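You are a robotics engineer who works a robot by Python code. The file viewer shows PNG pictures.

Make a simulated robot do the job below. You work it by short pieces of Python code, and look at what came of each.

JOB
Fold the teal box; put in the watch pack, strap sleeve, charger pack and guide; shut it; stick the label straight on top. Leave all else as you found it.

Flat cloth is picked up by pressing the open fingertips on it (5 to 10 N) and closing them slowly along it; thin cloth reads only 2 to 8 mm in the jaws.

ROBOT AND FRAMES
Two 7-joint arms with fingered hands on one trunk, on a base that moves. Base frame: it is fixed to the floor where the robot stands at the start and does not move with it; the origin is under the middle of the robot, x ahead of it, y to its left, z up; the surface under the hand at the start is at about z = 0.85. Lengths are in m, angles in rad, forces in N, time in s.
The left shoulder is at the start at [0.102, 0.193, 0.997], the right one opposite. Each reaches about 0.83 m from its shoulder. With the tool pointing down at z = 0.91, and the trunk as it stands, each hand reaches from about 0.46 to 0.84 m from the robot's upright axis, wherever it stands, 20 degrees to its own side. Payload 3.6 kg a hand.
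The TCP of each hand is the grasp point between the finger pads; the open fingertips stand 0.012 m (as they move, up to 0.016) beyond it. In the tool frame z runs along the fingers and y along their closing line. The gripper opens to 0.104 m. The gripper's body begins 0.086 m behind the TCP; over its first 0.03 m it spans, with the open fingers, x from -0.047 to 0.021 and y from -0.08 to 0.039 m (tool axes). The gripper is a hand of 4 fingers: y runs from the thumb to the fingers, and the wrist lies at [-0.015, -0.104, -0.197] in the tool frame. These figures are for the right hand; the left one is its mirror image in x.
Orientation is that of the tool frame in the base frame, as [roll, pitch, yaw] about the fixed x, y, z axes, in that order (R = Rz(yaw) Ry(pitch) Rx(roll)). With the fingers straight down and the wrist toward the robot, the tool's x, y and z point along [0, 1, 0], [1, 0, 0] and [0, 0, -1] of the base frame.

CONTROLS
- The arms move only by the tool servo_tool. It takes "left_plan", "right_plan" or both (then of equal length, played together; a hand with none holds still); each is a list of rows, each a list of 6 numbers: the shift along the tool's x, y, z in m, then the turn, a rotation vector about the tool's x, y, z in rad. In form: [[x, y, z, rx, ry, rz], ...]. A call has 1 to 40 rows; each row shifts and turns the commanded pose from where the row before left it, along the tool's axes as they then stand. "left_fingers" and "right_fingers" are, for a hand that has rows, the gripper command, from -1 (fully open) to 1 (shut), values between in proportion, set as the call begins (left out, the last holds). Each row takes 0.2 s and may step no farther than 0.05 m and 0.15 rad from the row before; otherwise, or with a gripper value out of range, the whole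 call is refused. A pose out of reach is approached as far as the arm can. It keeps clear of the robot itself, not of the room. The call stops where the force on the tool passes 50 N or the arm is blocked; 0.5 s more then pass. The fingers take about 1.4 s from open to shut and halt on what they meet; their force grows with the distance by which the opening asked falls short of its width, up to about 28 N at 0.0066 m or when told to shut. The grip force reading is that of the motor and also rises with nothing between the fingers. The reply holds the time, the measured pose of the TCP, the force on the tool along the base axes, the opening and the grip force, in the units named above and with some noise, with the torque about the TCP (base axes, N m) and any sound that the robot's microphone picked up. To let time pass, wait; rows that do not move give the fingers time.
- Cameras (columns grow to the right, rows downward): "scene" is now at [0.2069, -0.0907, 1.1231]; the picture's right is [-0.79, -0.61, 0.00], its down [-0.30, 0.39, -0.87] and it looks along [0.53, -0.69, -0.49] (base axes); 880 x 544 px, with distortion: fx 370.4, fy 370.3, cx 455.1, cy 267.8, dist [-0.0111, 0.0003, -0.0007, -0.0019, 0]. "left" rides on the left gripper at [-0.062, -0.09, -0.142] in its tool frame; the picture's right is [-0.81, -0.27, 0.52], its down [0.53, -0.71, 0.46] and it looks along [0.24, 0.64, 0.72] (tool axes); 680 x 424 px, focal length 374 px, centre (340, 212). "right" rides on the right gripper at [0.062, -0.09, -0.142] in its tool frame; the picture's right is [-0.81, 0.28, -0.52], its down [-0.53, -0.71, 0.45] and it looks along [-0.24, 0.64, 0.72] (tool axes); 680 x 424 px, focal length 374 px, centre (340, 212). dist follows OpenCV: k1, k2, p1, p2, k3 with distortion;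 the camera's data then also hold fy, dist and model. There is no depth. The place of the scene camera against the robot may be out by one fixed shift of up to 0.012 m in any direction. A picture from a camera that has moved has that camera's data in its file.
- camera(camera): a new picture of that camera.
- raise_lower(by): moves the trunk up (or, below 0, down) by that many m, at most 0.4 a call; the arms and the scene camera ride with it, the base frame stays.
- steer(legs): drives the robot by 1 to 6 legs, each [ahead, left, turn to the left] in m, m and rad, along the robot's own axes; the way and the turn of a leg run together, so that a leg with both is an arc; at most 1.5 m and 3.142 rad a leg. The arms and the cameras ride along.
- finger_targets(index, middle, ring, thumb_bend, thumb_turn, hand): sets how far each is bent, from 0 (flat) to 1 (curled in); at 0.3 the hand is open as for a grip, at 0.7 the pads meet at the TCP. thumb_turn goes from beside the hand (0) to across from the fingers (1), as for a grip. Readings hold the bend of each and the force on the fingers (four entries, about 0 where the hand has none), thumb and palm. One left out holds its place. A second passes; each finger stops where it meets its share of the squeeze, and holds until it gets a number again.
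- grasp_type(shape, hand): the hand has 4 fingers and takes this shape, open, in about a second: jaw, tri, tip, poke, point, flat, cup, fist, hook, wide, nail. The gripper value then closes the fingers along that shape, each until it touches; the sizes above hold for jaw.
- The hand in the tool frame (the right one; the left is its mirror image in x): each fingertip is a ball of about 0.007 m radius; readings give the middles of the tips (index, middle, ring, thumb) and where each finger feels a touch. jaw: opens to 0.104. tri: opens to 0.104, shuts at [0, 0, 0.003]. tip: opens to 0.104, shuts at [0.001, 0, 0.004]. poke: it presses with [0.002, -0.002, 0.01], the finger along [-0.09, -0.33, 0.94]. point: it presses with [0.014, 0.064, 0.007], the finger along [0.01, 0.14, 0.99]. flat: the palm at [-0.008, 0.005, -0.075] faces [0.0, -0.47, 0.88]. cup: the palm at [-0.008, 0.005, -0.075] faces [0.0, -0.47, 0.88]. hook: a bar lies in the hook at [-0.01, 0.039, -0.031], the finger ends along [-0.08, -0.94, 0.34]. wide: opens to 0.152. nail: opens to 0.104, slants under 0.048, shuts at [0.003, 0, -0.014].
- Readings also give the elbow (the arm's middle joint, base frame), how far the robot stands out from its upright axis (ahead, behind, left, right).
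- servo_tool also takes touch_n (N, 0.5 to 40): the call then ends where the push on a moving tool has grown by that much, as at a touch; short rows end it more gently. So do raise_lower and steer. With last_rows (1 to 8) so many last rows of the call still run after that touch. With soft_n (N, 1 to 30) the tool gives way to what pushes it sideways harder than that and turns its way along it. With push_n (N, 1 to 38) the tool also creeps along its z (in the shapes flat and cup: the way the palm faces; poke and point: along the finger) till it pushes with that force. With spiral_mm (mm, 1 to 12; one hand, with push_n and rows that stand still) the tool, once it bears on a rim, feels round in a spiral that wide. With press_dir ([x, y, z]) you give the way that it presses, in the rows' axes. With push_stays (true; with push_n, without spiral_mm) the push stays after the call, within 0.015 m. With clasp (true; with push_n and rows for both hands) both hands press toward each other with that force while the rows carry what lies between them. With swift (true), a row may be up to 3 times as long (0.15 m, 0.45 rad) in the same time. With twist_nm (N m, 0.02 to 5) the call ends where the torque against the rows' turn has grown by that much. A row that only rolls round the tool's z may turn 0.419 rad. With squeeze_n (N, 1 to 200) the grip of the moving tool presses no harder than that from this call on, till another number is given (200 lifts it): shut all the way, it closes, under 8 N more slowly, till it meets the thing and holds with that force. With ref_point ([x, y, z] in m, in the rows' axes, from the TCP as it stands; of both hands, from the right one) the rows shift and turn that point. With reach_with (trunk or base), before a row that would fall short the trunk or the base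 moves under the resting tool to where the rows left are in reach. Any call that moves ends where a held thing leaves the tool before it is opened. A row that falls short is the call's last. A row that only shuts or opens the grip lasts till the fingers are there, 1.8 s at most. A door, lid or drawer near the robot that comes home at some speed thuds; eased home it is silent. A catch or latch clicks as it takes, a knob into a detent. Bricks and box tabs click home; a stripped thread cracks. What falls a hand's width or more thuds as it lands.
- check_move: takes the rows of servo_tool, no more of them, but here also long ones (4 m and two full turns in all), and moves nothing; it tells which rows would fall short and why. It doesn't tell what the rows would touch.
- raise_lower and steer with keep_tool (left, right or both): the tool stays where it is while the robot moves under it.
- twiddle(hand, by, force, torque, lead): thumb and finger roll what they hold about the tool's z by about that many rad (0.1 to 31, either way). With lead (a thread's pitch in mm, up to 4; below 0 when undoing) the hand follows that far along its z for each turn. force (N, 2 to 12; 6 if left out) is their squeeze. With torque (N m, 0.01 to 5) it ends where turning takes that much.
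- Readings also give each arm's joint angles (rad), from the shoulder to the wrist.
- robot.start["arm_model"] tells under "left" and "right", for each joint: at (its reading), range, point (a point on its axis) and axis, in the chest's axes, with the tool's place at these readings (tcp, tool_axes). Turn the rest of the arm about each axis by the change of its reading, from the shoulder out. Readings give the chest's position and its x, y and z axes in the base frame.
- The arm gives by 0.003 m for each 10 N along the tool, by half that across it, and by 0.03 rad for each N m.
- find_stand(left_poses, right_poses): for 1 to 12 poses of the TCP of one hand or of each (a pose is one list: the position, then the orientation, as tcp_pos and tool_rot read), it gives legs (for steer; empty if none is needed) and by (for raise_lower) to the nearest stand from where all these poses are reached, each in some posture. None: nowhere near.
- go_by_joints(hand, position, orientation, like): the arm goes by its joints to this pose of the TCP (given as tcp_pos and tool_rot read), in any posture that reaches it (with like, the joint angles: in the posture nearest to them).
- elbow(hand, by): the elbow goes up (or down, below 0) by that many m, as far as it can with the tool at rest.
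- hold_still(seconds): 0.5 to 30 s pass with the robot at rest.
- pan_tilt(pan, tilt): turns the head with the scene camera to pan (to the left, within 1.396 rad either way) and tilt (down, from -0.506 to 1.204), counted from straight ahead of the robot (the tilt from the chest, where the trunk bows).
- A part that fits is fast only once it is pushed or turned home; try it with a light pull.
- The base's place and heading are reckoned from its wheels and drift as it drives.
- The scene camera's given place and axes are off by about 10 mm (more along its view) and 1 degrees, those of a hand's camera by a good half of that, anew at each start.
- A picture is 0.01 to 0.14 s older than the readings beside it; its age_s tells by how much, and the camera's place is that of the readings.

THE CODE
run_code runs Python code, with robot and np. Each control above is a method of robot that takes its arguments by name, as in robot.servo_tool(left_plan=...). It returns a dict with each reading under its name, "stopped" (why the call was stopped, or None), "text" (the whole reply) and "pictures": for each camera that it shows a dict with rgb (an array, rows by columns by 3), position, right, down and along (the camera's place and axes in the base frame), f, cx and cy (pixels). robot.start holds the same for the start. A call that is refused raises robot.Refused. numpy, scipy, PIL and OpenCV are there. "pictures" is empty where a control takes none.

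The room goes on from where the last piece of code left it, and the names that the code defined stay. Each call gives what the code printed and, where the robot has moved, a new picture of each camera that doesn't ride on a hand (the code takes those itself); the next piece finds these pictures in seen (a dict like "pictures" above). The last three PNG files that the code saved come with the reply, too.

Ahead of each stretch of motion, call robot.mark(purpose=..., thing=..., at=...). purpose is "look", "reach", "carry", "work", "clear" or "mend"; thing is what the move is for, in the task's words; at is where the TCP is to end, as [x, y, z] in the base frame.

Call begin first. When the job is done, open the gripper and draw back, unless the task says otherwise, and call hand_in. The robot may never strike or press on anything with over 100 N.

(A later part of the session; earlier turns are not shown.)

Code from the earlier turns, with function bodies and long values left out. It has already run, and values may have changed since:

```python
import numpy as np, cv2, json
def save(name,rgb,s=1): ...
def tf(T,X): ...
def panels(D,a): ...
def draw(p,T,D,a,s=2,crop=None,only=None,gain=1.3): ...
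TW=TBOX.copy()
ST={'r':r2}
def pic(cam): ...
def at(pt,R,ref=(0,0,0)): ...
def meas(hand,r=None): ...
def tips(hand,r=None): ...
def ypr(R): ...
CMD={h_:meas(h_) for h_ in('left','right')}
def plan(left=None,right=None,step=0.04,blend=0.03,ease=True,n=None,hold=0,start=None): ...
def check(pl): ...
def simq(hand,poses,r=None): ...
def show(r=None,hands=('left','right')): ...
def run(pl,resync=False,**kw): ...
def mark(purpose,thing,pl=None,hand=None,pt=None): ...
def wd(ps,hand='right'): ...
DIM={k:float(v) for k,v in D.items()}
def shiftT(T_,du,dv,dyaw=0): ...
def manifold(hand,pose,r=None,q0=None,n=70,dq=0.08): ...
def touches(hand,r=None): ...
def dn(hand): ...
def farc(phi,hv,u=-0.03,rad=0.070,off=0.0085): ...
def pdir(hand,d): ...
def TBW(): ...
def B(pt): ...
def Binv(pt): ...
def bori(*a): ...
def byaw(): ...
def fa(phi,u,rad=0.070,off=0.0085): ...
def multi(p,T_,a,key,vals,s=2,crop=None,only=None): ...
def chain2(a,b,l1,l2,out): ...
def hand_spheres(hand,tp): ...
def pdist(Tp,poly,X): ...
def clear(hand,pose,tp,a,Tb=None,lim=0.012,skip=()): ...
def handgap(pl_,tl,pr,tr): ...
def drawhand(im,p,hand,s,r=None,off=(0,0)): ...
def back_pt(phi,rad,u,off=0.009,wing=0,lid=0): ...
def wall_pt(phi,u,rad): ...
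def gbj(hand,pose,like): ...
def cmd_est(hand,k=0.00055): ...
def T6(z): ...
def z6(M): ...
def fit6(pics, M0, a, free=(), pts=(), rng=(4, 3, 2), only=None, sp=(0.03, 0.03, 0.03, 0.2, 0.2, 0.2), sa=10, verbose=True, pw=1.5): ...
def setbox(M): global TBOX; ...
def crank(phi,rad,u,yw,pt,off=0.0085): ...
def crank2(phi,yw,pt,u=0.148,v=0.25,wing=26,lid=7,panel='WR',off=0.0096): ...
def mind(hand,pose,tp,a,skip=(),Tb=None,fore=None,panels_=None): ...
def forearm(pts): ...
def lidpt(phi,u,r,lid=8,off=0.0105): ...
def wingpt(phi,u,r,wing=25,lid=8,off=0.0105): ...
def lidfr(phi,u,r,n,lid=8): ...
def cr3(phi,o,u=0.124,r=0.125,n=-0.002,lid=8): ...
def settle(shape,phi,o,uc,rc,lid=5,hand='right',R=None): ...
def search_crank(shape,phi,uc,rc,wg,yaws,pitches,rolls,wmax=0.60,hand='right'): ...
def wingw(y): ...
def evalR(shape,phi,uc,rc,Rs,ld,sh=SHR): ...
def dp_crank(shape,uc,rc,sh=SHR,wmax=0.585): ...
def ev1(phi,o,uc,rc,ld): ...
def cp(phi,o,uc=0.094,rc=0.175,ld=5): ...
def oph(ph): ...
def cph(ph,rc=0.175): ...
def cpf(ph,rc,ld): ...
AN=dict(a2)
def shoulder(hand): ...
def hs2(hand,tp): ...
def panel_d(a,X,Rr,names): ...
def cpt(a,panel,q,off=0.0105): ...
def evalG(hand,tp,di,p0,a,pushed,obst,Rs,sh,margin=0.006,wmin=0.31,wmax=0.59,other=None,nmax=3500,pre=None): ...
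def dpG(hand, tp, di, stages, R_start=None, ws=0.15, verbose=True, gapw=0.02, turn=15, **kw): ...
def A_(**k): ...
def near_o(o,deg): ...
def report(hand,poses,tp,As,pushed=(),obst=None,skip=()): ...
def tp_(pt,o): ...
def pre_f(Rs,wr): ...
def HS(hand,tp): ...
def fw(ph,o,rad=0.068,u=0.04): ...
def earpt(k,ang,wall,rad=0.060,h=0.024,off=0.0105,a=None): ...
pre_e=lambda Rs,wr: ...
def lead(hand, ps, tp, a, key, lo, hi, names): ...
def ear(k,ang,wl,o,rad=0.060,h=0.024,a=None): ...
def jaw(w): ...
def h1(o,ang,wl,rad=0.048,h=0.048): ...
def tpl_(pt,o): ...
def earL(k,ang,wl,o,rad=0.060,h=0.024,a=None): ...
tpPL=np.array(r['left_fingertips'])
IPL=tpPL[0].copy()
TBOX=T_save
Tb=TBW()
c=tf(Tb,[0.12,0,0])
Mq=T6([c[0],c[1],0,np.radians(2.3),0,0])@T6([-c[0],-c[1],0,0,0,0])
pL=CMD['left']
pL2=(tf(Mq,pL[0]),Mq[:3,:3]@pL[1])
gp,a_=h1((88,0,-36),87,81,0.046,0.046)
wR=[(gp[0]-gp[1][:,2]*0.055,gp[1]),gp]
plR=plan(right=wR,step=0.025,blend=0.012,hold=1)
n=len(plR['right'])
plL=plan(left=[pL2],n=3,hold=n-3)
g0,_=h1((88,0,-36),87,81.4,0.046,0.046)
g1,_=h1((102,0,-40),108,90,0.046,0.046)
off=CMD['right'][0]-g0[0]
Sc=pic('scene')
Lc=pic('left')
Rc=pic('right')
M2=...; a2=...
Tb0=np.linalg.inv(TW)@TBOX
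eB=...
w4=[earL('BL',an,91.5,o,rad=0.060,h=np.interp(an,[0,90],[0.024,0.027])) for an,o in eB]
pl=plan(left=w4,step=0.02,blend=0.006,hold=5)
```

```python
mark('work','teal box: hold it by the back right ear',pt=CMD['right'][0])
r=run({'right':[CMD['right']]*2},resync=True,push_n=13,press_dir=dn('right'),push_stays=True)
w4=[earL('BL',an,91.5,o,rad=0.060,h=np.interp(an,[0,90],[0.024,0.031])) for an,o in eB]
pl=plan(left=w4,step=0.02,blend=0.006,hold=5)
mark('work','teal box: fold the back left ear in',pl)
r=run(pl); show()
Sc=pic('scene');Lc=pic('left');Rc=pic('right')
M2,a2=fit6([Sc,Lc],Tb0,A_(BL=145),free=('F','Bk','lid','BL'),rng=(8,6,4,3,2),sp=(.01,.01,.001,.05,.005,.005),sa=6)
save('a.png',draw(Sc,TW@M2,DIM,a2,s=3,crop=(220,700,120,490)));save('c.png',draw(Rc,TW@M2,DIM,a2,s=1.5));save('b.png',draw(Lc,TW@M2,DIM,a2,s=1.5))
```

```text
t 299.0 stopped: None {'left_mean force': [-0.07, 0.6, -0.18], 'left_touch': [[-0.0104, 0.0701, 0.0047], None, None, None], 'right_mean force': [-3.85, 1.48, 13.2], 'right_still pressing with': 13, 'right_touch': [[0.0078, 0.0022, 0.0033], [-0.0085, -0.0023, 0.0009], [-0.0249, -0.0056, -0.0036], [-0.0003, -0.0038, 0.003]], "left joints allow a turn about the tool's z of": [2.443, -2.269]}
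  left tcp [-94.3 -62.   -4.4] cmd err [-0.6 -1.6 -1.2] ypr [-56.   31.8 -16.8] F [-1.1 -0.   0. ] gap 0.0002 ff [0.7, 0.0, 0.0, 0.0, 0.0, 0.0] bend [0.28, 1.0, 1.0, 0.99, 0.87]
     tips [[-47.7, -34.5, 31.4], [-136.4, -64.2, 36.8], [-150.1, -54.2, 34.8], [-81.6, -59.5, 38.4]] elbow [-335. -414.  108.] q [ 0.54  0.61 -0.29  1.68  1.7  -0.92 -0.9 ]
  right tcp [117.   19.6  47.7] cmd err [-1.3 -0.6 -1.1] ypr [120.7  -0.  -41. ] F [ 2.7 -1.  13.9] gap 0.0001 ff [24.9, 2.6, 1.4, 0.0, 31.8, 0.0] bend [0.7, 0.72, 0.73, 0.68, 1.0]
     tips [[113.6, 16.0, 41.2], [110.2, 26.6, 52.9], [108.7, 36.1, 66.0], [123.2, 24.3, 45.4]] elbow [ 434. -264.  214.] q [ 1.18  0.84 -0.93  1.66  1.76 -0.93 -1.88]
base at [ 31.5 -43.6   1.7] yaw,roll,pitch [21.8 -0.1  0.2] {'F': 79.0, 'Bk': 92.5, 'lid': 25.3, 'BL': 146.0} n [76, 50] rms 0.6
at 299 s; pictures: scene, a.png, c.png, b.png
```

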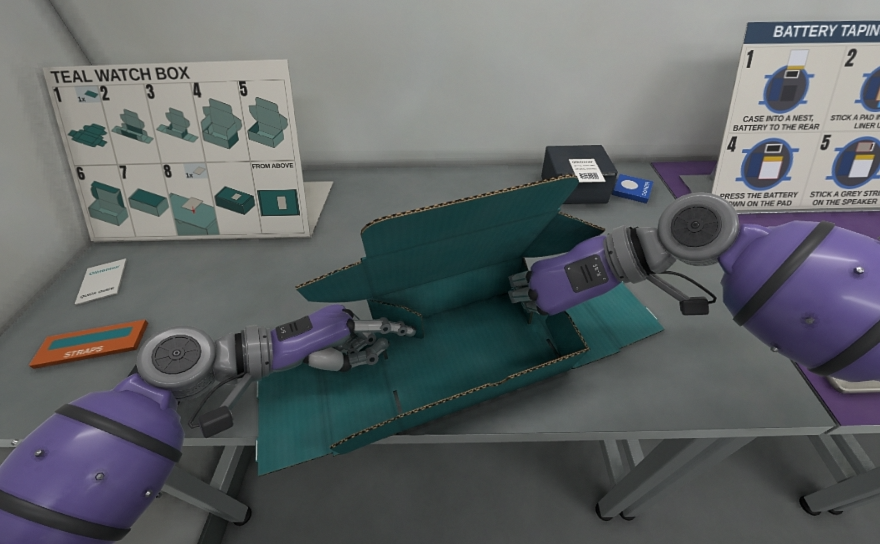

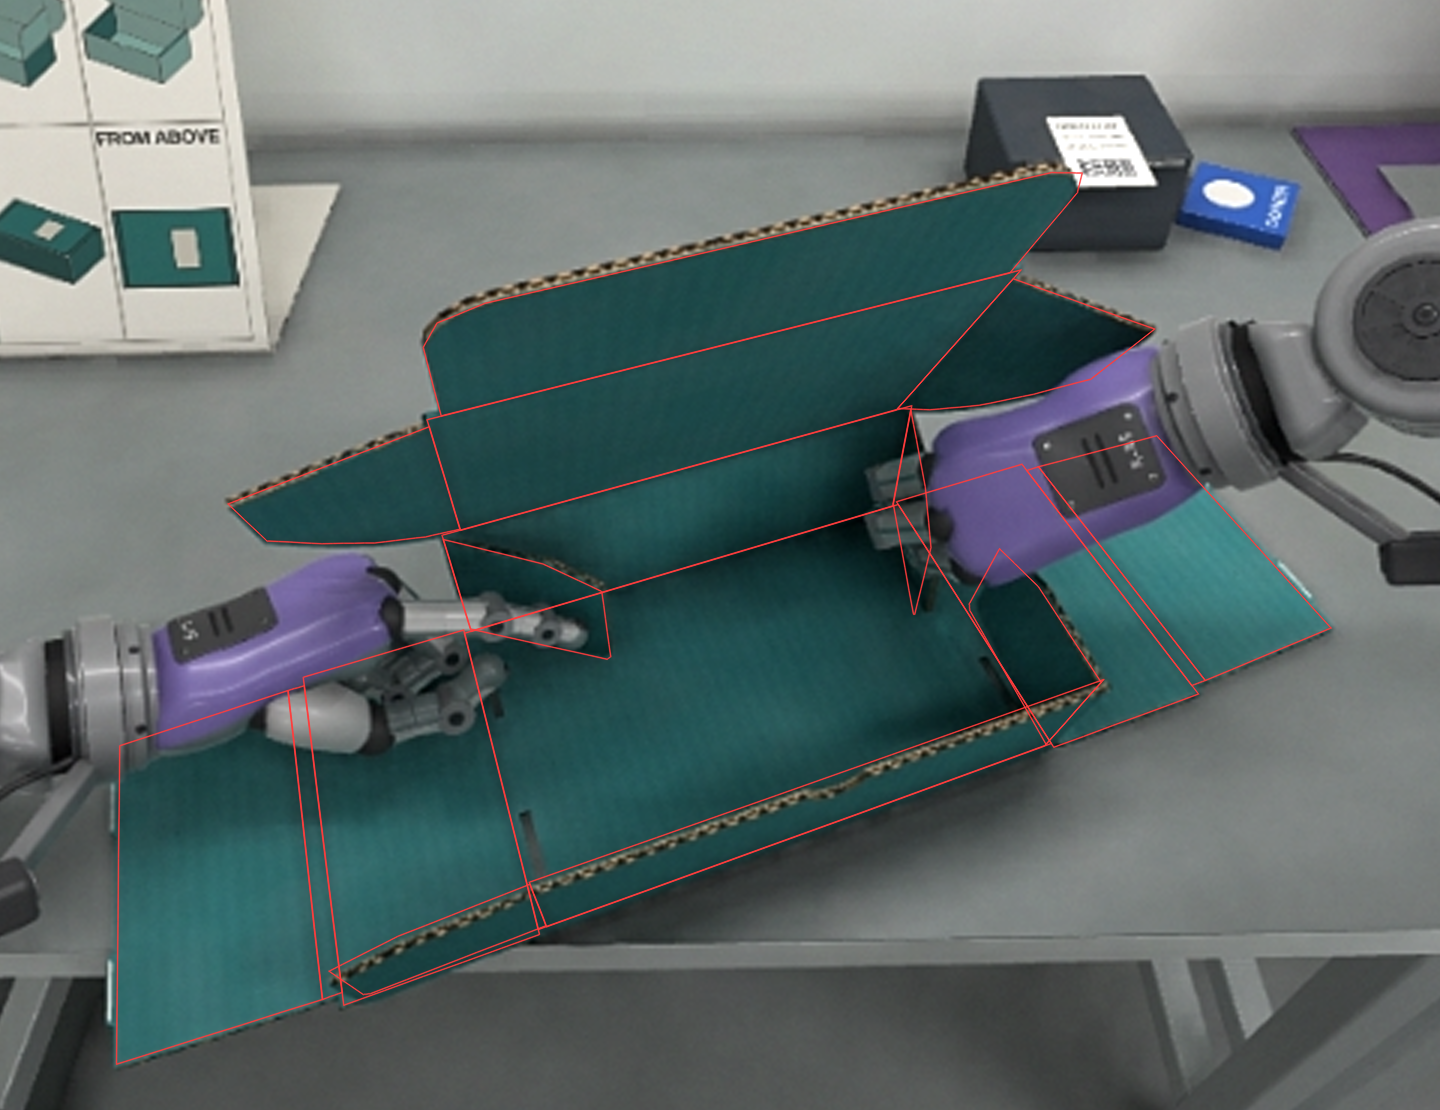

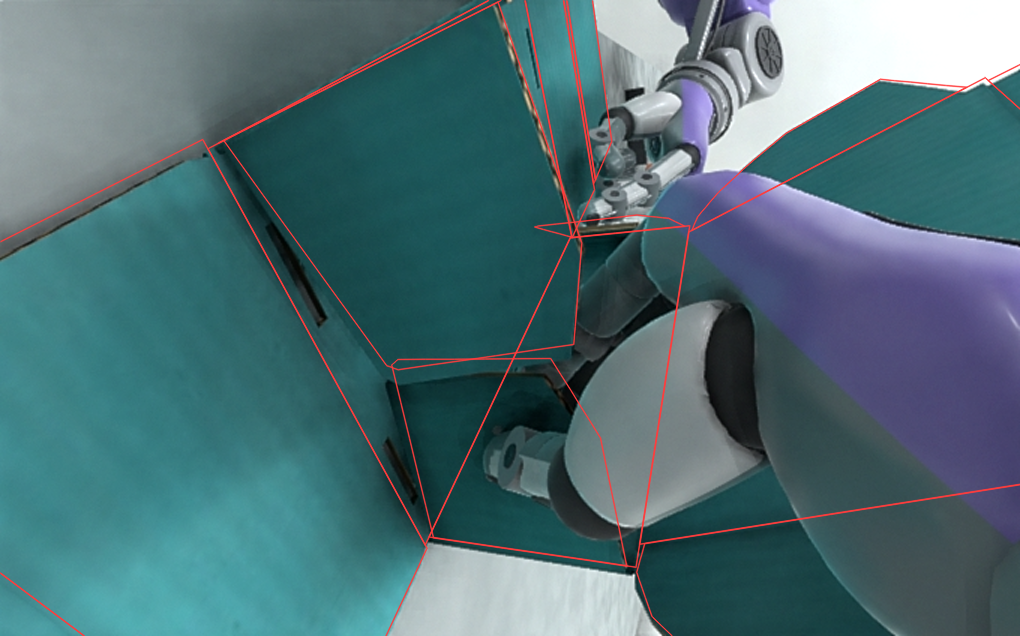

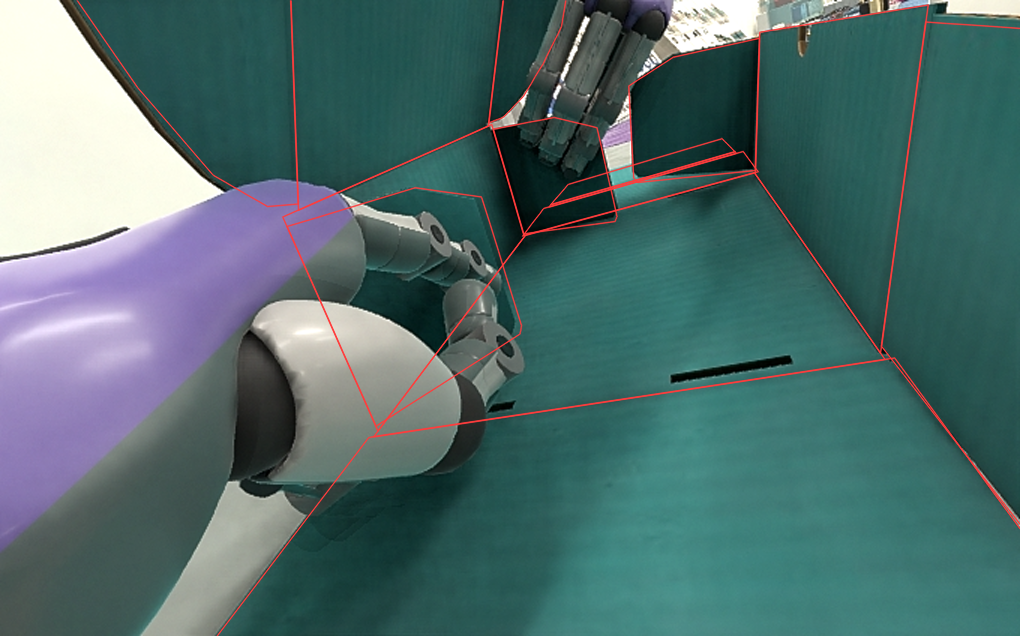

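```python
setbox(M2); Tb0=np.linalg.inv(TW)@TBOX; AN.update(Bk=92.3,BL=88,lid=25.3)
def lidin(ld,u=-0.092,r=0.105,gap=0.0):
    P=panels(DIM,A_(lid=ld)); return B(tf(P['lid'],[u,0.1544+r,0.0075+gap])+[0,0,0.003])
st=[(ld,lidin(ld),A_(lid=ld),('lid','WL'),('F','FL','BL','flap')) for ld in (26,10,-8)]
pre_l=lambda Rs,wr:(wr[:,2]>0.1)&(wr[:,0]<-0.15)
psl=dpG('left',tpPL,0,st,R_start=CMD['left'][1],ws=0.5,pre=pre_l,gapw=0.016)
print([ypr(TBW()[:3,:3].T@p_[1]) for p_ in psl])
st=[]
for ang,wl in ((-3,79),(25,82),(55,82),(90,80),(120,78),(146,76)):
    p_,a=earpt('FL',ang,wl,h=0.022,a=A_(lid=0)); st.append((ang,p_,a,('FL',),('F','lid','WL','BL','Bk','SL')))
psFL=dpG('left',tpPL,0,st,R_start=bori(-78,26,17),ws=0.5,pre=lambda Rs,wr:(wr[:,2]>0.09)&(wr[:,0]<-0.15),gapw=0.014)
print([ypr(TBW()[:3,:3].T@p_[1]) for p_ in psFL])
```

```text
cost 5.7
   26 30 [-34.9  62.3 -14.9] {'gap': 0.01, 'w': 0.333, 'bend': 15.104, 'wz': 0.108} [ 0.1  0.3 -0.   2.2  1.8 -0.4 -1.1] 0.0
   10 57 [-30.1  65.9 -25. ] {'gap': 0.019, 'w': 0.337, 'bend': 21.583, 'wz': 0.104} [ 0.1  0.3 -0.1  2.2  1.7 -0.3 -1. ] 0.0
   -8 103 [-30.1  65.9 -25. ] {'gap': 0.015, 'w': 0.355, 'bend': 17.52, 'wz': 0.109} [ 0.2  0.3 -0.1  2.1  1.7 -0.2 -0.9] 0.0
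[array([-56.7,  62.3, -14.9]), array([-51.9,  65.9, -25. ]), array([-51.9,  65.9, -25. ])]
cost 0.7
   -3 11 [-62.5  32.4  23.8] {'gap': 0.014, 'w': 0.338, 'bend': 22.75, 'wz': 0.104} [-0.2  0.7  0.1  2.1  1.8 -0.7 -1.8] 0.0
   25 100 [-62.5  32.4  23.8] {'gap': 0.022, 'w': 0.353, 'bend': 27.469, 'wz': 0.109} [-0.1  0.7  0.1  2.1  1.8 -0.8 -1.7] 0.0
   55 378 [-63.4  30.1  21.2] {'gap': 0.016, 'w': 0.361, 'bend': 31.986, 'wz': 0.122} [ 0.   0.8 -0.   2.1  1.8 -0.7 -1.6] 0.0
   90 544 [-63.4  30.1  21.2] {'gap': 0.017, 'w': 0.366, 'bend': 30.931, 'wz': 0.126} [ 0.2  0.8 -0.1  2.   1.7 -0.7 -1.4] 0.0
   120 359 [-63.4  30.1  21.2] {'gap': 0.019, 'w': 0.36, 'bend': 28.33, 'wz': 0.128} [ 0.3  0.8 -0.2  2.1  1.5 -0.7 -1.3] 0.0
   146 205 [-63.4  30.1  21.2] {'gap': 0.012, 'w': 0.351, 'bend': 25.523, 'wz': 0.126} [ 0.3  0.7 -0.3  2.1  1.4 -0.6 -1.2] 0.0
[array([-84.4,  32.4,  23.8]), array([-84.4,  32.4,  23.8]), array([-85.3,  30.1,  21.2]), array([-85.3,  30.1,  21.2]), array([-85.3,  30.1,  21.2]), array([-85.3,  30.1,  21.2])]
at 299 s; pictures: none, as the robot has not moved
```

```python
def lidlead(hand,ps,tp,a,names=('lid','WL','flap')):
    for v in np.arange(-30,40,1.0):
        if mind(hand,ps,tp,dict(a,lid=v),panels_=names)[0]<0: return v-1,mind(hand,ps,tp,dict(a,lid=v),panels_=names)[1]
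    return 40,''
oL=(-58,40,0)
w5=[earL('BL',125,92,(-73,30,-18),0.060,0.031),earL('BL',98,92,(-68,27,-16),0.060,0.031),tpl_([-0.155,0.005,0.04],(-64,30,-10)),tpl_([-0.150,-0.02,0.10],(-60,36,-3)),at(lidin(26,-0.128,0.095,0.018),bori(*oL),IPL)]
w6=[at(lidin(ld,-0.128,0.095),bori(*oL),IPL) for ld in (26,15,4,-6)]
oF=(-82,31,22)
w7=[tpl_([-0.19,0.01,0.13],(-66,38,7)),tpl_([-0.225,-0.075,0.065],(-76,34,16)),tpl_([-0.205,-0.122,0.032],oF),earL('FL',-17,79,oF,0.060,0.026)]
pl5=plan(left=w5,step=0.03,blend=0.012)
report('left',pl5['left'],tpPL,[A_()]*30,pushed=('lid','WL'),obst=('F','FL','SL','R2L'))
print([lidlead('left',ps,tpPL,A_()) for ps in w6],[mind('left',ps,tpPL,A_(),panels_=('F','FL','BL')) for ps in w6])
pl7=plan(left=w7,step=0.035,blend=0.015,start={'left':w6[-1]})
report('left',pl7['left'],tpPL,[A_(lid=0)]*30,pushed=('FL','F'),obst=('WL','lid','SL','R2L'))
check(plan(left=w5+w6+w7,step=0.04,blend=0.01))
```

```text
[-75.  33.  33.] [-54.7  31.4 -17.3] (np.float64(12.3), 'middle:WL') (np.float64(12.4), 'ring:SL') [ 0.5  0.6 -0.3  1.7  1.7 -0.9 -0.9] 0.0 [0.436]
   [-88.  22.  32.] [-51.4  30.1 -17.9] (np.float64(16.2), 'ring:table') (np.float64(13.2), 'ring:SL') [ 0.4  0.7 -0.3  1.8  1.6 -0.8 -0.8] 0.0 [0.415]
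   [-114.   15.   32.] [-46.8  27.4 -16.2] (np.float64(20.4), 'ring:table') (np.float64(17.4), 'ring:SL') [ 0.3  0.8 -0.2  1.9  1.6 -0.8 -0.7] 0.0 [0.39]
   [-138.    9.   36.] [-44.   28.6 -12.7] (np.float64(25.7), 'ring:table') (np.float64(22.7), 'ring:R2L') [ 0.2  0.8 -0.1  2.   1.6 -0.7 -0.7] 0.0 [0.371]
   [-154.    2.   47.] [-41.7  30.7  -9.2] (np.float64(34.1), 'thumb:table') (np.float64(31.1), 'thumb:R2L') [ 0.   0.8 -0.   2.1  1.6 -0.6 -0.8] 0.0 [0.352]
   [-152.  -10.   75.] [-39.9  33.5  -5.9] (np.float64(58.9), 'thumb:table') (np.float64(40.2), 'thumb:FL') [-0.1  0.8  0.   2.2  1.5 -0.5 -0.7] 0.0 [0.32]
   [-148.  -18.  103.] [-38.1  36.2  -2.8] (np.float64(60.0), 'index:WL') (np.float64(40.5), 'thumb:FL') [-0.1  0.8  0.1  2.3  1.3 -0.5 -0.6] 0.0 [0.292]
   [-138.   -6.  128.] [-37.1  38.1  -1.4] (np.float64(39.8), 'index:WL') (np.float64(60.1), 'thumb:FL') [-0.1  0.7  0.1  2.4  1.2 -0.5 -0.5] 0.0 [0.283]
   [-131.    2.  145.] [-36.5  39.4  -0.4] (np.float64(25.6), 'index:WL') (np.float64(73.8), 'thumb:FL') [ 0.   0.7  0.1  2.4  1.1 -0.5 -0.4] 0.0 [0.278]
   [-128.    6.  153.] [-36.2  40.    0. ] (np.float64(19.2), 'index_tip:WL') (np.float64(79.7), 'thumb:FL') [ 0.   0.7  0.1  2.4  1.1 -0.6 -0.4] 0.0 [0.276]
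[(np.float64(26.0), 'index:WL'), (np.float64(15.0), 'index_tip:WL'), (np.float64(4.0), 'index_tip:WL'), (np.float64(-6.0), 'index_tip:WL')] [(np.float64(81.0), 'index_tip:BL'), (np.float64(87.6), 'index_tip:BL'), (np.float64(90.9), 'index_tip:BL'), (np.float64(91.3), 'index_tip:BL')]
   [-134.   66.  172.] [-36.9  39.8   0.7] (np.float64(134.5), 'thumb:FL') (np.float64(-3.6), 'index_tip:WL') [ 0.3  0.8  0.   2.2  1.3 -0.5 -0.4] 0.0 [0.318]
   [-148.   51.  161.] [-38.8  39.4   2.4] (np.float64(124.3), 'thumb:FL') (np.float64(11.2), 'index_tip:WL') [ 0.2  0.9  0.   2.2  1.4 -0.5 -0.6] 0.0 [0.317]
   [-169.   31.  146.] [-41.4  38.8   4.7] (np.float64(110.2), 'thumb:FL') (np.float64(32.3), 'index_tip:WL') [-0.   1.   0.1  2.2  1.7 -0.4 -0.8] 0.0 [0.318]
   [-189.   10.  130.] [-44.2  38.    7. ] (np.float64(97.8), 'thumb:FL') (np.float64(56.5), 'index_tip:WL') [-0.1  0.9  0.3  2.2  1.8 -0.5 -1.1] 0.0 [0.321]
   [-201.  -17.  110.] [-47.2  36.9   9.9] (np.float64(82.0), 'index_tip:FL') (np.float64(85.6), 'thumb:R2L') [-0.2  0.8  0.3  2.2  1.9 -0.6 -1.3] 0.0 [0.321]
   [-212.  -43.   90.] [-50.3  35.7  12.7] (np.float64(52.8), 'index_tip:FL') (np.float64(66.5), 'thumb:R2L') [-0.3  0.8  0.4  2.2  1.9 -0.7 -1.4] 0.0 [0.322]
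   [-222.  -70.   69.] [-53.5  34.3  15.5] (np.float64(34.1), 'index_tip:FL') (np.float64(50.2), 'thumb:R2L') [-0.4  0.7  0.4  2.2  1.9 -0.8 -1.6] 0.0 [0.325]
   [-215.  -98.   49.] [-57.1  32.6  19. ] (np.float64(21.1), 'index_tip:FL') (np.float64(44.7), 'index_tip:R2L') [-0.4  0.7  0.4  2.2  1.9 -0.8 -1.7] 0.0 [0.319]
   [-198. -119.   30.] [-60.1  31.   22. ] (np.float64(25.6), 'index_tip:FL') (np.float64(41.5), 'index_tip:SL') [-0.4  0.6  0.3  2.2  1.8 -0.8 -1.8] 0.0 [0.314]
   [-178. -112.   25.] [-60.2  31.   22. ] (np.float64(17.9), 'index_tip:FL') (np.float64(32.5), 'index_tip:SL') [-0.3  0.7  0.2  2.2  1.7 -0.7 -1.7] 0.0 [0.316]
   [-169. -108.   23.] [-60.2  31.   22. ] (np.float64(15.3), 'index_tip:FL') (np.float64(28.6), 'index_tip:SL') [-0.3  0.7  0.1  2.2  1.7 -0.7 -1.7] 0.0 [0.317]
left 17 every row is in reach | left fingertips at the last pose, as now bent (base frame): [[0.506, -0.157, 0.873], [0.582, -0.106, 0.894], [0.595, -0.113, 0.903], [0.531, -0.124, 0.877]]
at 299 s; pictures: scene
```

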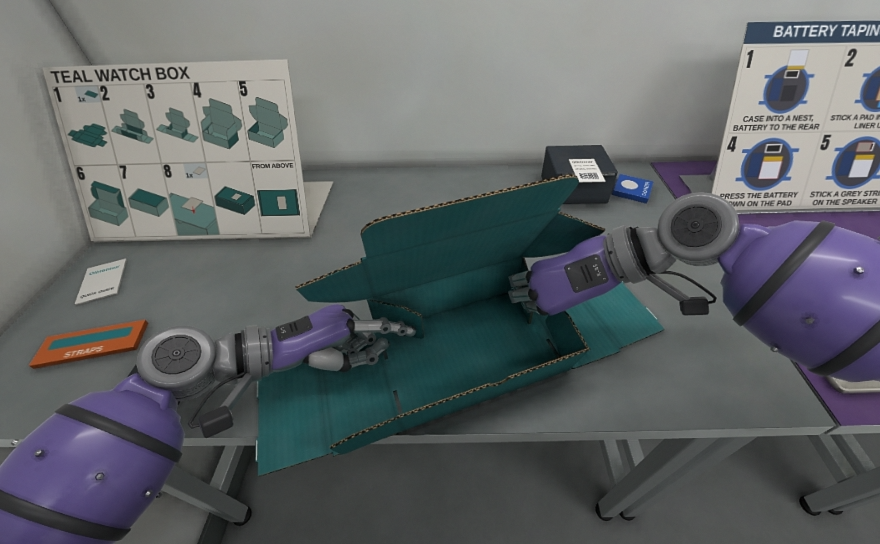

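```python
oL=(-66,44,4)
w5=[earL('BL',125,92,(-73,30,-18),0.060,0.031),earL('BL',98,92,(-69,28,-15),0.060,0.031),tpl_([-0.155,0.005,0.04],(-67,32,-8)),tpl_([-0.150,-0.012,0.095],(-66,40,0)),at(lidin(26,-0.128,0.085,0.022),bori(*oL),IPL)]
w6=[at(lidin(ld,-0.128,0.085),bori(*oL),IPL) for ld in (24,15,4,-6)]
print([lidlead('left',ps,tpPL,A_()) for ps in w5[-1:]+w6],wd(w5+w6,'left'))
pl5=plan(left=w5,step=0.03,blend=0.012); print(min(mind('left',ps,tpPL,A_(),panels_=('lid','WL','F','FL','SL')) for ps in pl5['left']))
pl6=plan(left=w6,step=0.02,blend=0.006,hold=2,start={'left':w5[-1]})
pl={'left':pl5['left']+pl6['left']}; check(pl)
mark('work','teal box: stand the lid upright',pl)
r=run(pl); show()
Sc=pic('scene');Lc=pic('left');Rc=pic('right')
M2,a2=fit6([Sc,Lc],Tb0,A_(lid=-5),free=('F','Bk','lid','BL','WR','WL'),rng=(8,6,4,3,2),sp=(.01,.01,.001,.05,.005,.005),sa=6)
save('a.png',draw(Sc,TW@M2,DIM,a2,s=3,crop=(220,700,70,490)));save('b.png',draw(Lc,TW@M2,DIM,a2,s=1.5))
```

```text
[(np.float64(37.0), 'index:WL'), (np.float64(24.0), 'index:WL'), (np.float64(15.0), 'index_tip:WL'), (np.float64(4.0), 'index_tip:WL'), (np.float64(-6.0), 'index_tip:WL')] [0.413 0.389 0.371 0.329 0.318 0.329 0.336 0.347 0.359]
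(np.float64(12.3), 'middle:WL')
left 17 every row is in reach | left fingertips at the last pose, as now bent (base frame): [[0.577, -0.327, 1.016], [0.643, -0.26, 1.011], [0.659, -0.263, 1.013], [0.595, -0.289, 1.013]]
t 302.9 stopped: None {'left_mean force': [-1.0, 1.06, -0.73], 'left_touch': [[-0.0102, 0.0701, 0.0052], None, None, None], 'right_mean force': [-2.0, 0.52, 12.88], 'right_still pressing with': 13, 'right_touch': [[0.0071, 0.0017, 0.0029], [-0.0081, -0.0029, 0.0017], [-0.0249, -0.0055, -0.0037], [-0.0011, -0.0038, 0.0034]], "left joints allow a turn about the tool's z of": [3.316, -2.094]}
  left tcp [-157.5  -47.1  123. ] cmd err [-0.2 -1.6 -0.6] ypr [-44.3  43.8   4.3] F [ 0.1 -1.5  0. ] gap 0.0002 ff [1.3, 0.0, 0.0, 0.0, 0.0, 0.0] bend [0.28, 1.0, 1.0, 0.99, 0.87]
     tips [[-113.4, -25.9, 165.7], [-193.1, -74.9, 160.8], [-208.7, -68.3, 163.4], [-140.6, -58.7, 162.8]] elbow [-375. -468.  138.] q [ 0.33  0.76  0.    2.08  1.63 -0.63 -0.88]
  right tcp [113.6  20.1  48.4] cmd err [-4.7 -0.2 -0.4] ypr [120.7  -0.  -41. ] F [ 2.2 -0.9 13.2] gap 0.0001 ff [26.0, 1.0, 1.6, 0.0, 30.2, 0.0] bend [0.7, 0.71, 0.73, 0.68, 1.0]
     tips [[110.2, 16.4, 41.9], [105.2, 28.3, 53.1], [105.3, 36.6, 66.7], [120.1, 24.6, 46.2]] elbow [ 433. -264.  213.] q [ 1.18  0.84 -0.93  1.66  1.76 -0.93 -1.88]
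base at [ 24.9 -38.3   1.2] yaw,roll,pitch [18.7 -0.1 -0.7] {'F': 74.1, 'Bk': 92.0, 'lid': 5.9, 'BL': 88.0, 'WR': 21.8, 'WL': -0.1} n [113, 49] rms 0.72
at 303 s; pictures: scene, a.png, b.png
```

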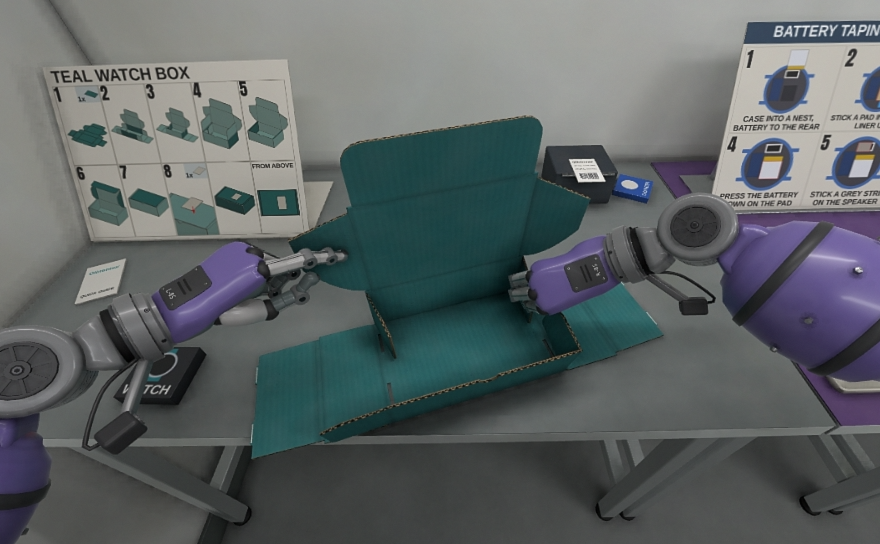

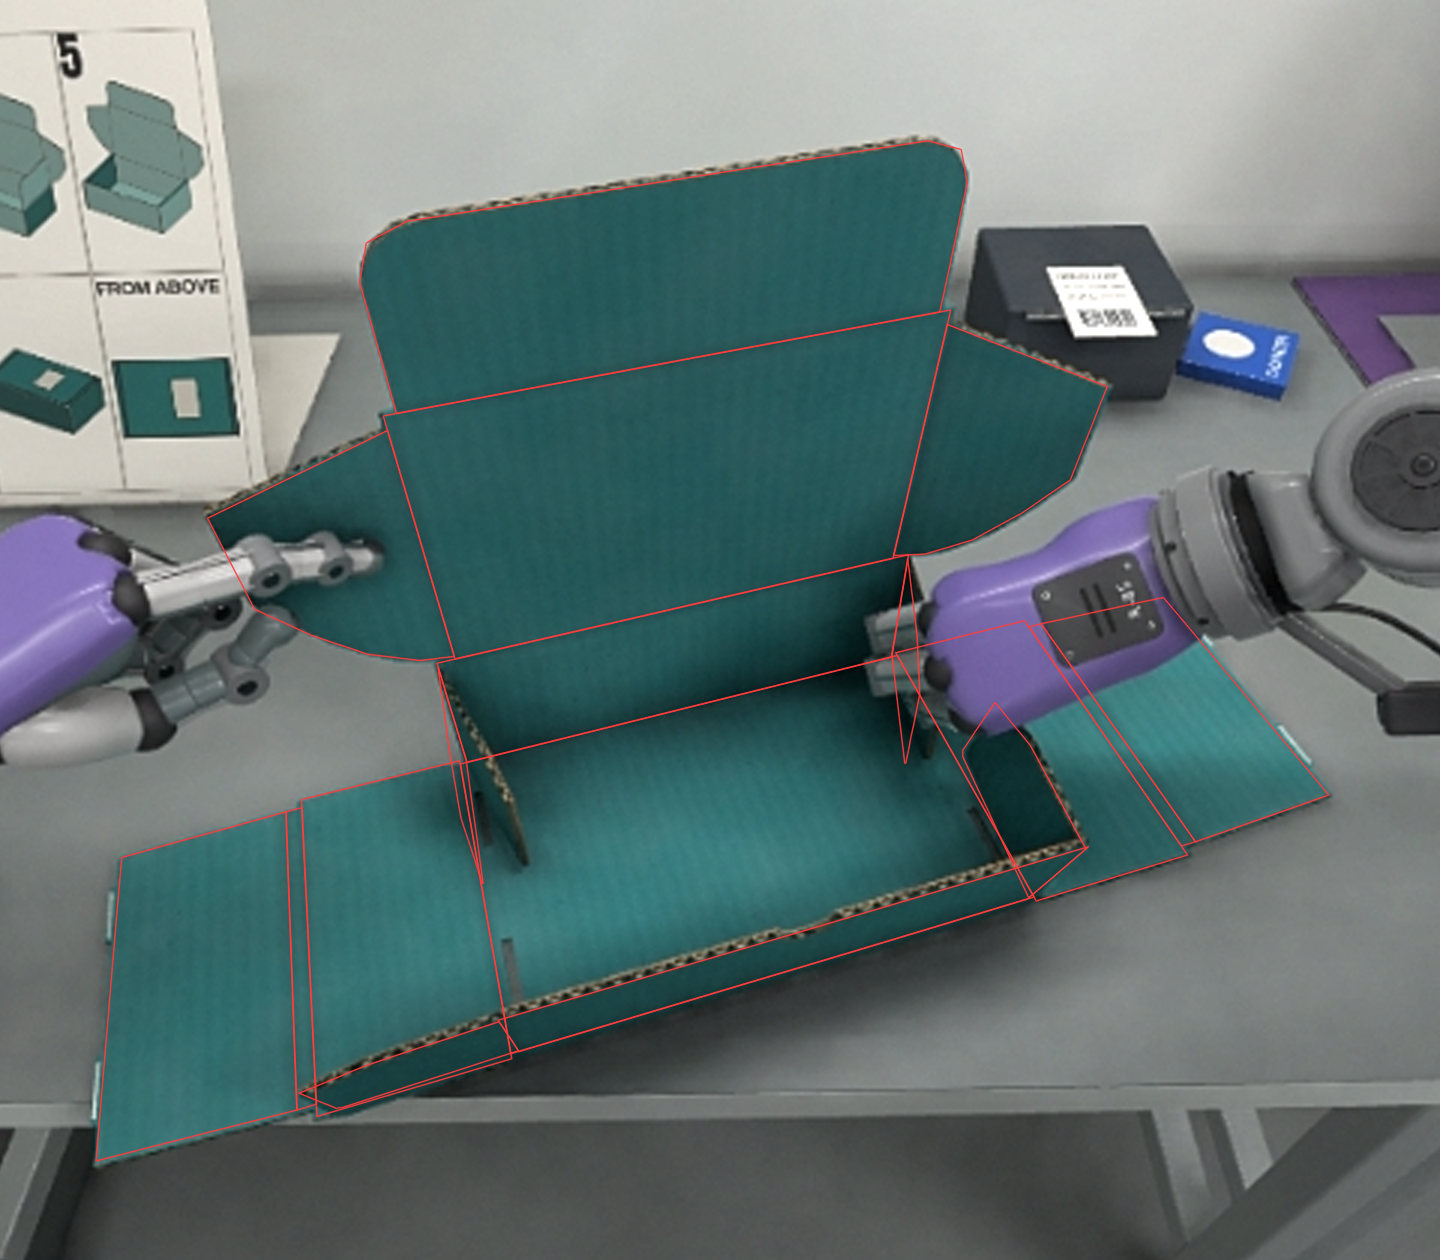

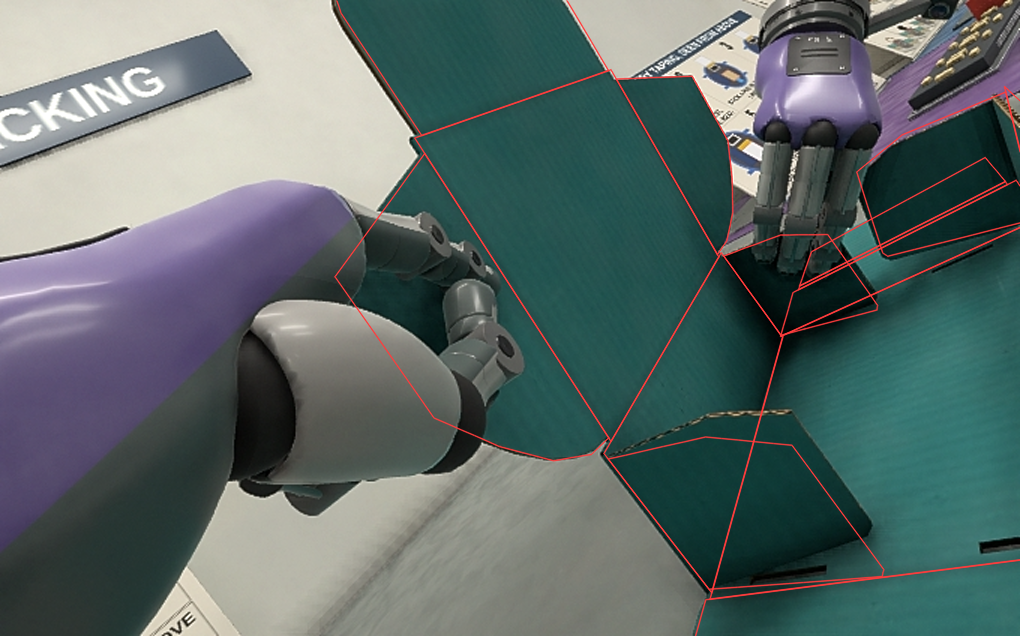

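```python
setbox(M2); Tb0=np.linalg.inv(TW)@TBOX; AN.update(Bk=92,BL=102,lid=6,F=77)
o1=(-42,56,0)
w6=[at(lidin(5,-0.095,0.112),bori(-54,50,2),IPL),at(lidin(2,-0.065,0.135),bori(*o1),IPL),at(lidin(-9,-0.06,0.137),bori(*o1),IPL),at(lidin(-21,-0.06,0.137),bori(*o1),IPL)]
print([lidlead('left',ps,tpPL,A_()) for ps in w6],wd(w6,'left'),[np.round(x[0],1) for x in simq('left',w6)])
pl=plan(left=w6,step=0.022,blend=0.01,hold=3); check(pl)
mark('work','teal box: stand the lid upright',pl)
r=run(pl); show()
Sc=pic('scene');Lc=pic('left');Rc=pic('right')
M2,a2=fit6([Sc,Lc],Tb0,A_(lid=-17),free=('F','Bk','lid','BL','WR','WL'),rng=(10,8,6,4,3,2),sp=(.01,.01,.001,.05,.005,.005),sa=6)
save('a.png',draw(Sc,TW@M2,DIM,a2,s=3,crop=(220,700,70,490)));save('b.png',draw(Lc,TW@M2,DIM,a2,s=1.5))
```

```text
[(np.float64(5.0), 'index_tip:lid'), (np.float64(2.0), 'index_tip:lid'), (np.float64(-9.0), 'index_tip:lid'), (np.float64(-21.0), 'index_tip:lid')] [0.321 0.297 0.317 0.343] [array([ 0.3,  0.6, -0.1,  2.2,  1.2, -0.5, -0.5]), array([ 0.3,  0.2, -0.1,  2.3,  0.6, -0.5, -0.3]), array([ 0.4,  0.2, -0.1,  2.2,  0.7, -0.5, -0.3]), array([ 0.4,  0.3, -0.1,  2.1,  0.7, -0.5, -0.3])]
left 14 every row is in reach | left fingertips at the last pose, as now bent (base frame): [[0.55, -0.409, 1.062], [0.587, -0.326, 1.037], [0.603, -0.323, 1.037], [0.552, -0.369, 1.051]]
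t 305.9 stopped: None {'left_mean force': [-1.07, 0.64, 0.15], 'left_touch': [[-0.01, 0.0703, 0.005], None, None, None], 'right_mean force': [-2.45, -0.26, 12.22], 'right_still pressing with': 13, 'right_touch': [[0.0071, 0.0005, 0.0029], [-0.0092, -0.0031, 0.0025], [-0.0247, -0.0056, -0.0036], [-0.0009, -0.004, 0.0029]], "left joints allow a turn about the tool's z of": [5.236, -0.349]}
  left tcp [-93.8  19.2 160.7] cmd err [ 0.4 -2.1 -0.1] ypr [-23.4  56.1   0.3] F [-0.2 -0.7  0.2] gap 0.0002 ff [1.1, 0.1, 0.0, 0.0, 0.0, 0.0] bend [0.28, 1.0, 1.0, 0.99, 0.87]
     tips [[-67.0, 46.4, 213.3], [-122.3, -24.8, 187.6], [-139.4, -24.3, 187.7], [-79.9, 7.4, 201.6]] elbow [-241. -436.   62.] q [ 0.43  0.26 -0.09  2.14  0.74 -0.52 -0.38]
  right tcp [114.   20.3  48.2] cmd err [-4.2  0.  -0.6] ypr [120.8  -0.1 -41. ] F [ 3.1 -0.6 11.2] gap 0.0001 ff [24.1, 1.1, 2.3, 0.0, 30.0, 0.2] bend [0.7, 0.71, 0.73, 0.68, 1.0]
     tips [[110.6, 16.6, 41.7], [107.7, 27.4, 53.4], [105.2, 36.8, 68.3], [120.5, 24.8, 46.0]] elbow [ 433. -264.  213.] q [ 1.18  0.84 -0.93  1.66  1.76 -0.93 -1.88]
base at [ 23.9 -37.8   2.2] yaw,roll,pitch [18.7  0.  -0.3] {'F': 74.4, 'Bk': 95.5, 'lid': -24.2, 'BL': 102.9, 'WR': 22.0, 'WL': 0.5} n [101, 44] rms 0.68
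at 306 s; pictures: scene, a.png, b.png
```

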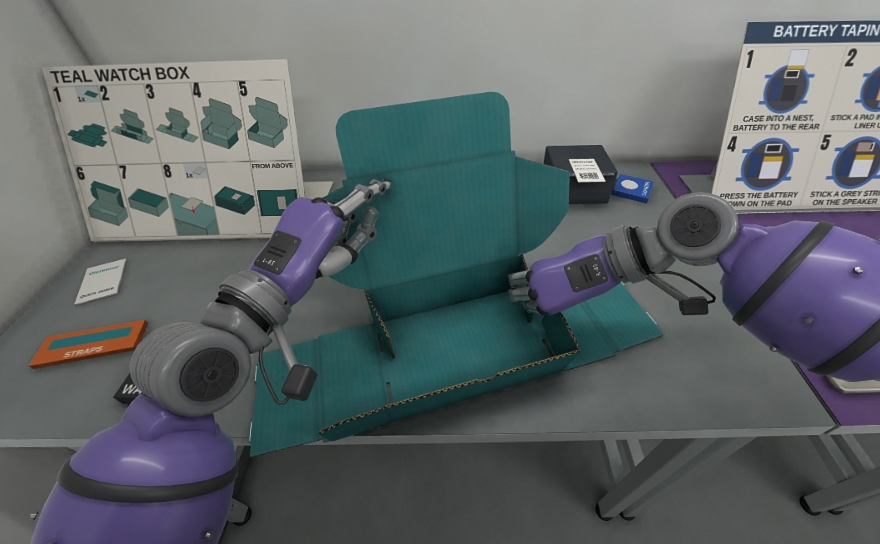

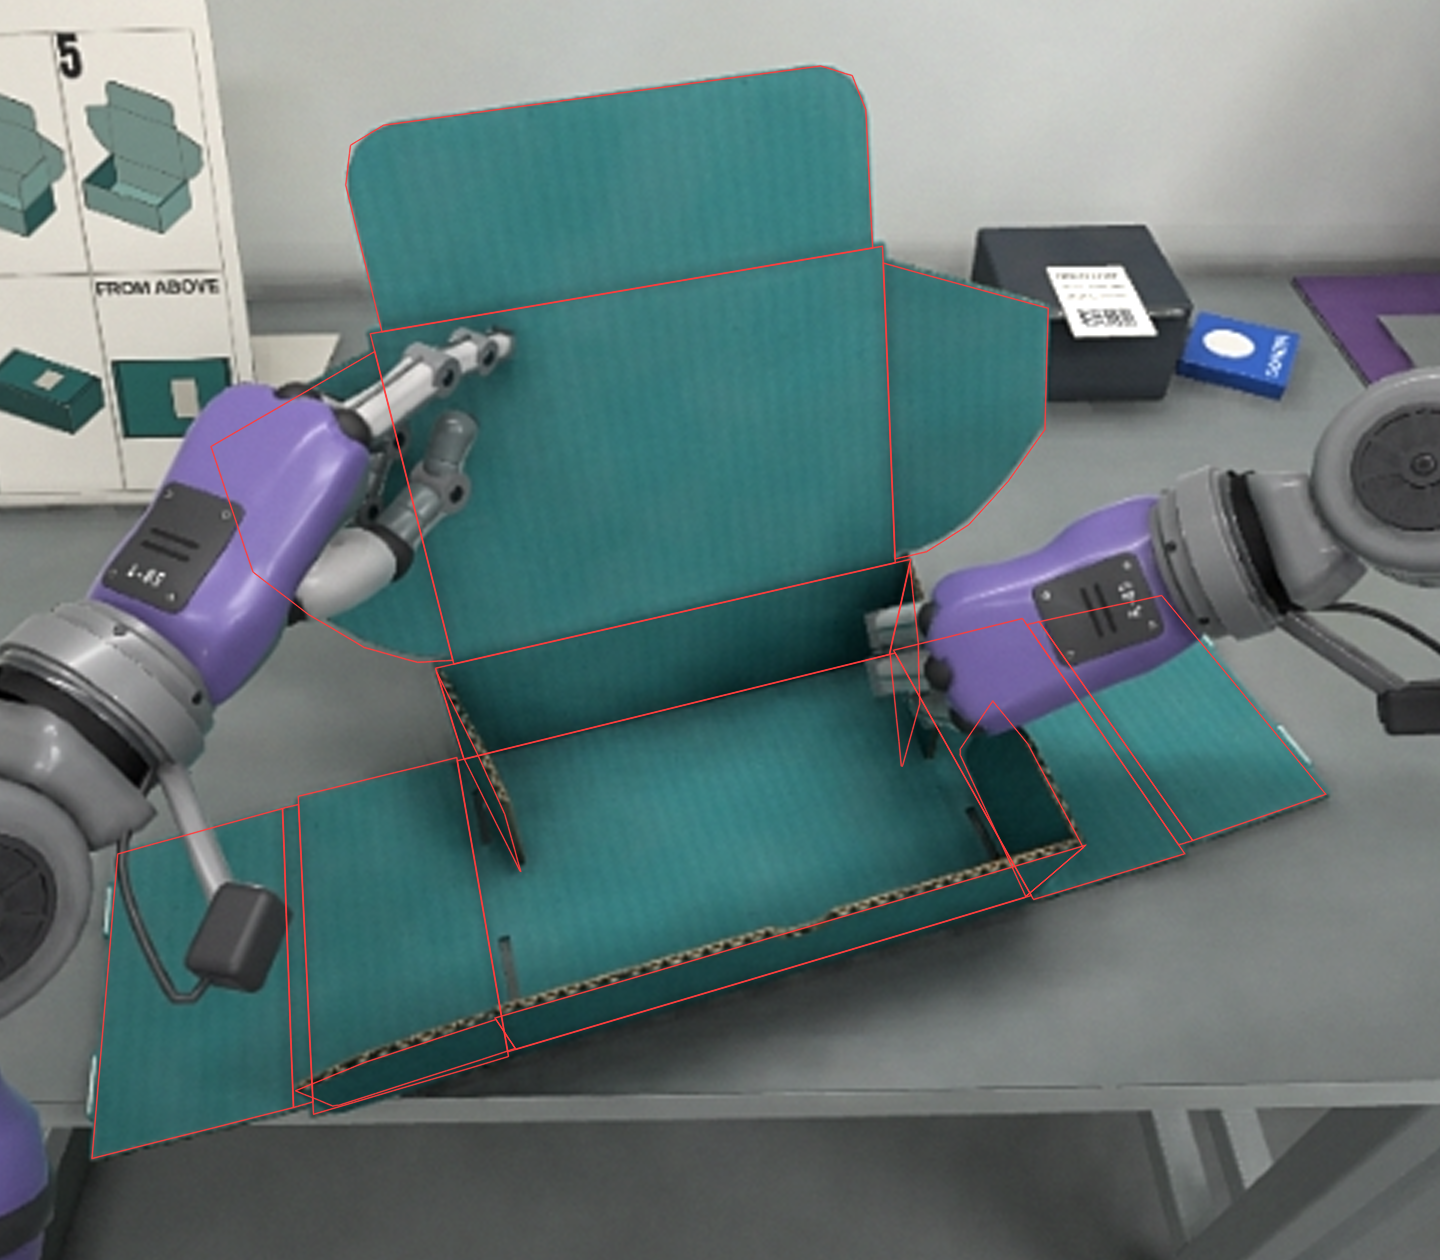

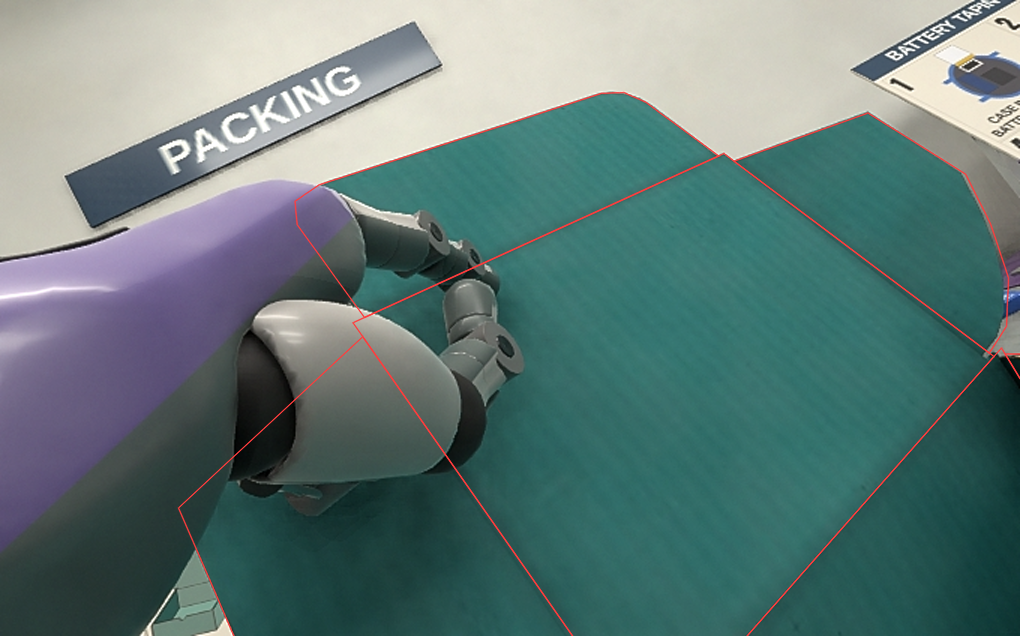

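```python
AN.update(Bk=92,lid=2,F=76.5)
oF=(-82,31,22)
w7=[at(lidin(4,-0.09,0.125,0.012),bori(-52,50,4),IPL),tpl_([-0.195,-0.005,0.125],(-68,38,10)),tpl_([-0.225,-0.075,0.065],(-77,34,17)),tpl_([-0.205,-0.124,0.032],oF),earL('FL',-17,77,oF,0.060,0.026)]
pl=plan(left=w7,step=0.038,blend=0.02); check(pl); print(wd(pl['left'],'left'))
print([mind('left',ps,tpPL,A_()) for ps in pl['left']][3:])
mark('reach','teal box: front left ear',pl)
r=run(pl); show()
Sc=pic('scene');Lc=pic('left');Rc=pic('right')
M2,a2=fit6([Sc,Lc],Tb0,A_(),free=('F','Bk','lid','BL','FL'),rng=(10,8,6,4,3,2),sp=(.01,.01,.001,.05,.005,.005),sa=6)
save('a.png',draw(Sc,TW@M2,DIM,a2,s=3,crop=(220,700,70,490)));save('b.png',draw(Lc,TW@M2,DIM,a2,s=1.5))
```

```text
left 13 every row is in reach | left fingertips at the last pose, as now bent (base frame): [[0.523, -0.164, 0.872], [0.601, -0.118, 0.893], [0.614, -0.125, 0.902], [0.55, -0.132, 0.876]]
[0.336 0.32  0.301 0.305 0.315 0.329 0.343 0.347 0.35  0.345 0.335 0.336 0.338]
[(np.float64(27.9), 'index_tip:WL'), (np.float64(40.9), 'index_tip:WL'), (np.float64(54.2), 'index_tip:WL'), (np.float64(72.2), 'index_tip:WL'), (np.float64(65.9), 'index_tip:FL'), (np.float64(38.9), 'index_tip:FL'), (np.float64(22.7), 'index_tip:FL'), (np.float64(27.1), 'index_tip:FL'), (np.float64(18.5), 'index_tip:FL'), (np.float64(15.5), 'index_tip:FL')]
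t 309.0 stopped: None {'right_still pressing with': 13, 'right_touch': [[0.0057, 0.0009, 0.003], [-0.0096, -0.0027, 0.0016], [-0.0266, -0.007, -0.0035], [-0.0004, -0.0035, 0.0031]], "left joints allow a turn about the tool's z of": [3.142, -1.222]}
  left tcp [-162.  -199.3   -4.9] cmd err [-2.4 -1.6 -2.1] ypr [-63.3  30.9  22.1] F [-0.  -0.4 -1. ] gap 0.0958 ff [0.0, 0.0, 0.1, 0.0, 0.0, 0.0] bend [0.29, 1.0, 1.0, 0.98, 0.87]
     tips [[-103.3, -197.6, 19.5], [-189.5, -223.3, 41.3], [-200.8, -213.7, 49.9], [-136.9, -221.1, 25.1]] elbow [-353. -595.  150.] q [-0.21  0.67  0.17  2.15  1.78 -0.81 -1.73]
  right tcp [116.9  21.1  47.1] cmd err [-1.3  0.9 -1.7] ypr [121.   -0.3 -41. ] F [ 2.7 -0.6 13.5] gap 0.0001 ff [25.7, 0.9, 1.7, 0.0, 31.3, 0.0] bend [0.7, 0.71, 0.73, 0.68, 1.0]
     tips [[114.1, 17.4, 39.8], [110.5, 28.3, 52.3], [108.2, 37.5, 66.6], [123.7, 25.8, 45.8]] elbow [ 432. -265.  211.] q [ 1.18  0.84 -0.93  1.66  1.75 -0.93 -1.89]
base at [ 23.9 -37.5   3. ] yaw,roll,pitch [18.6  0.1 -1.7] {'F': 88.4, 'Bk': 94.7, 'lid': -4.1, 'BL': 101.5, 'FL': -1.4} n [100, 24] rms 0.88
at 309 s; pictures: scene, a.png, b.png
```

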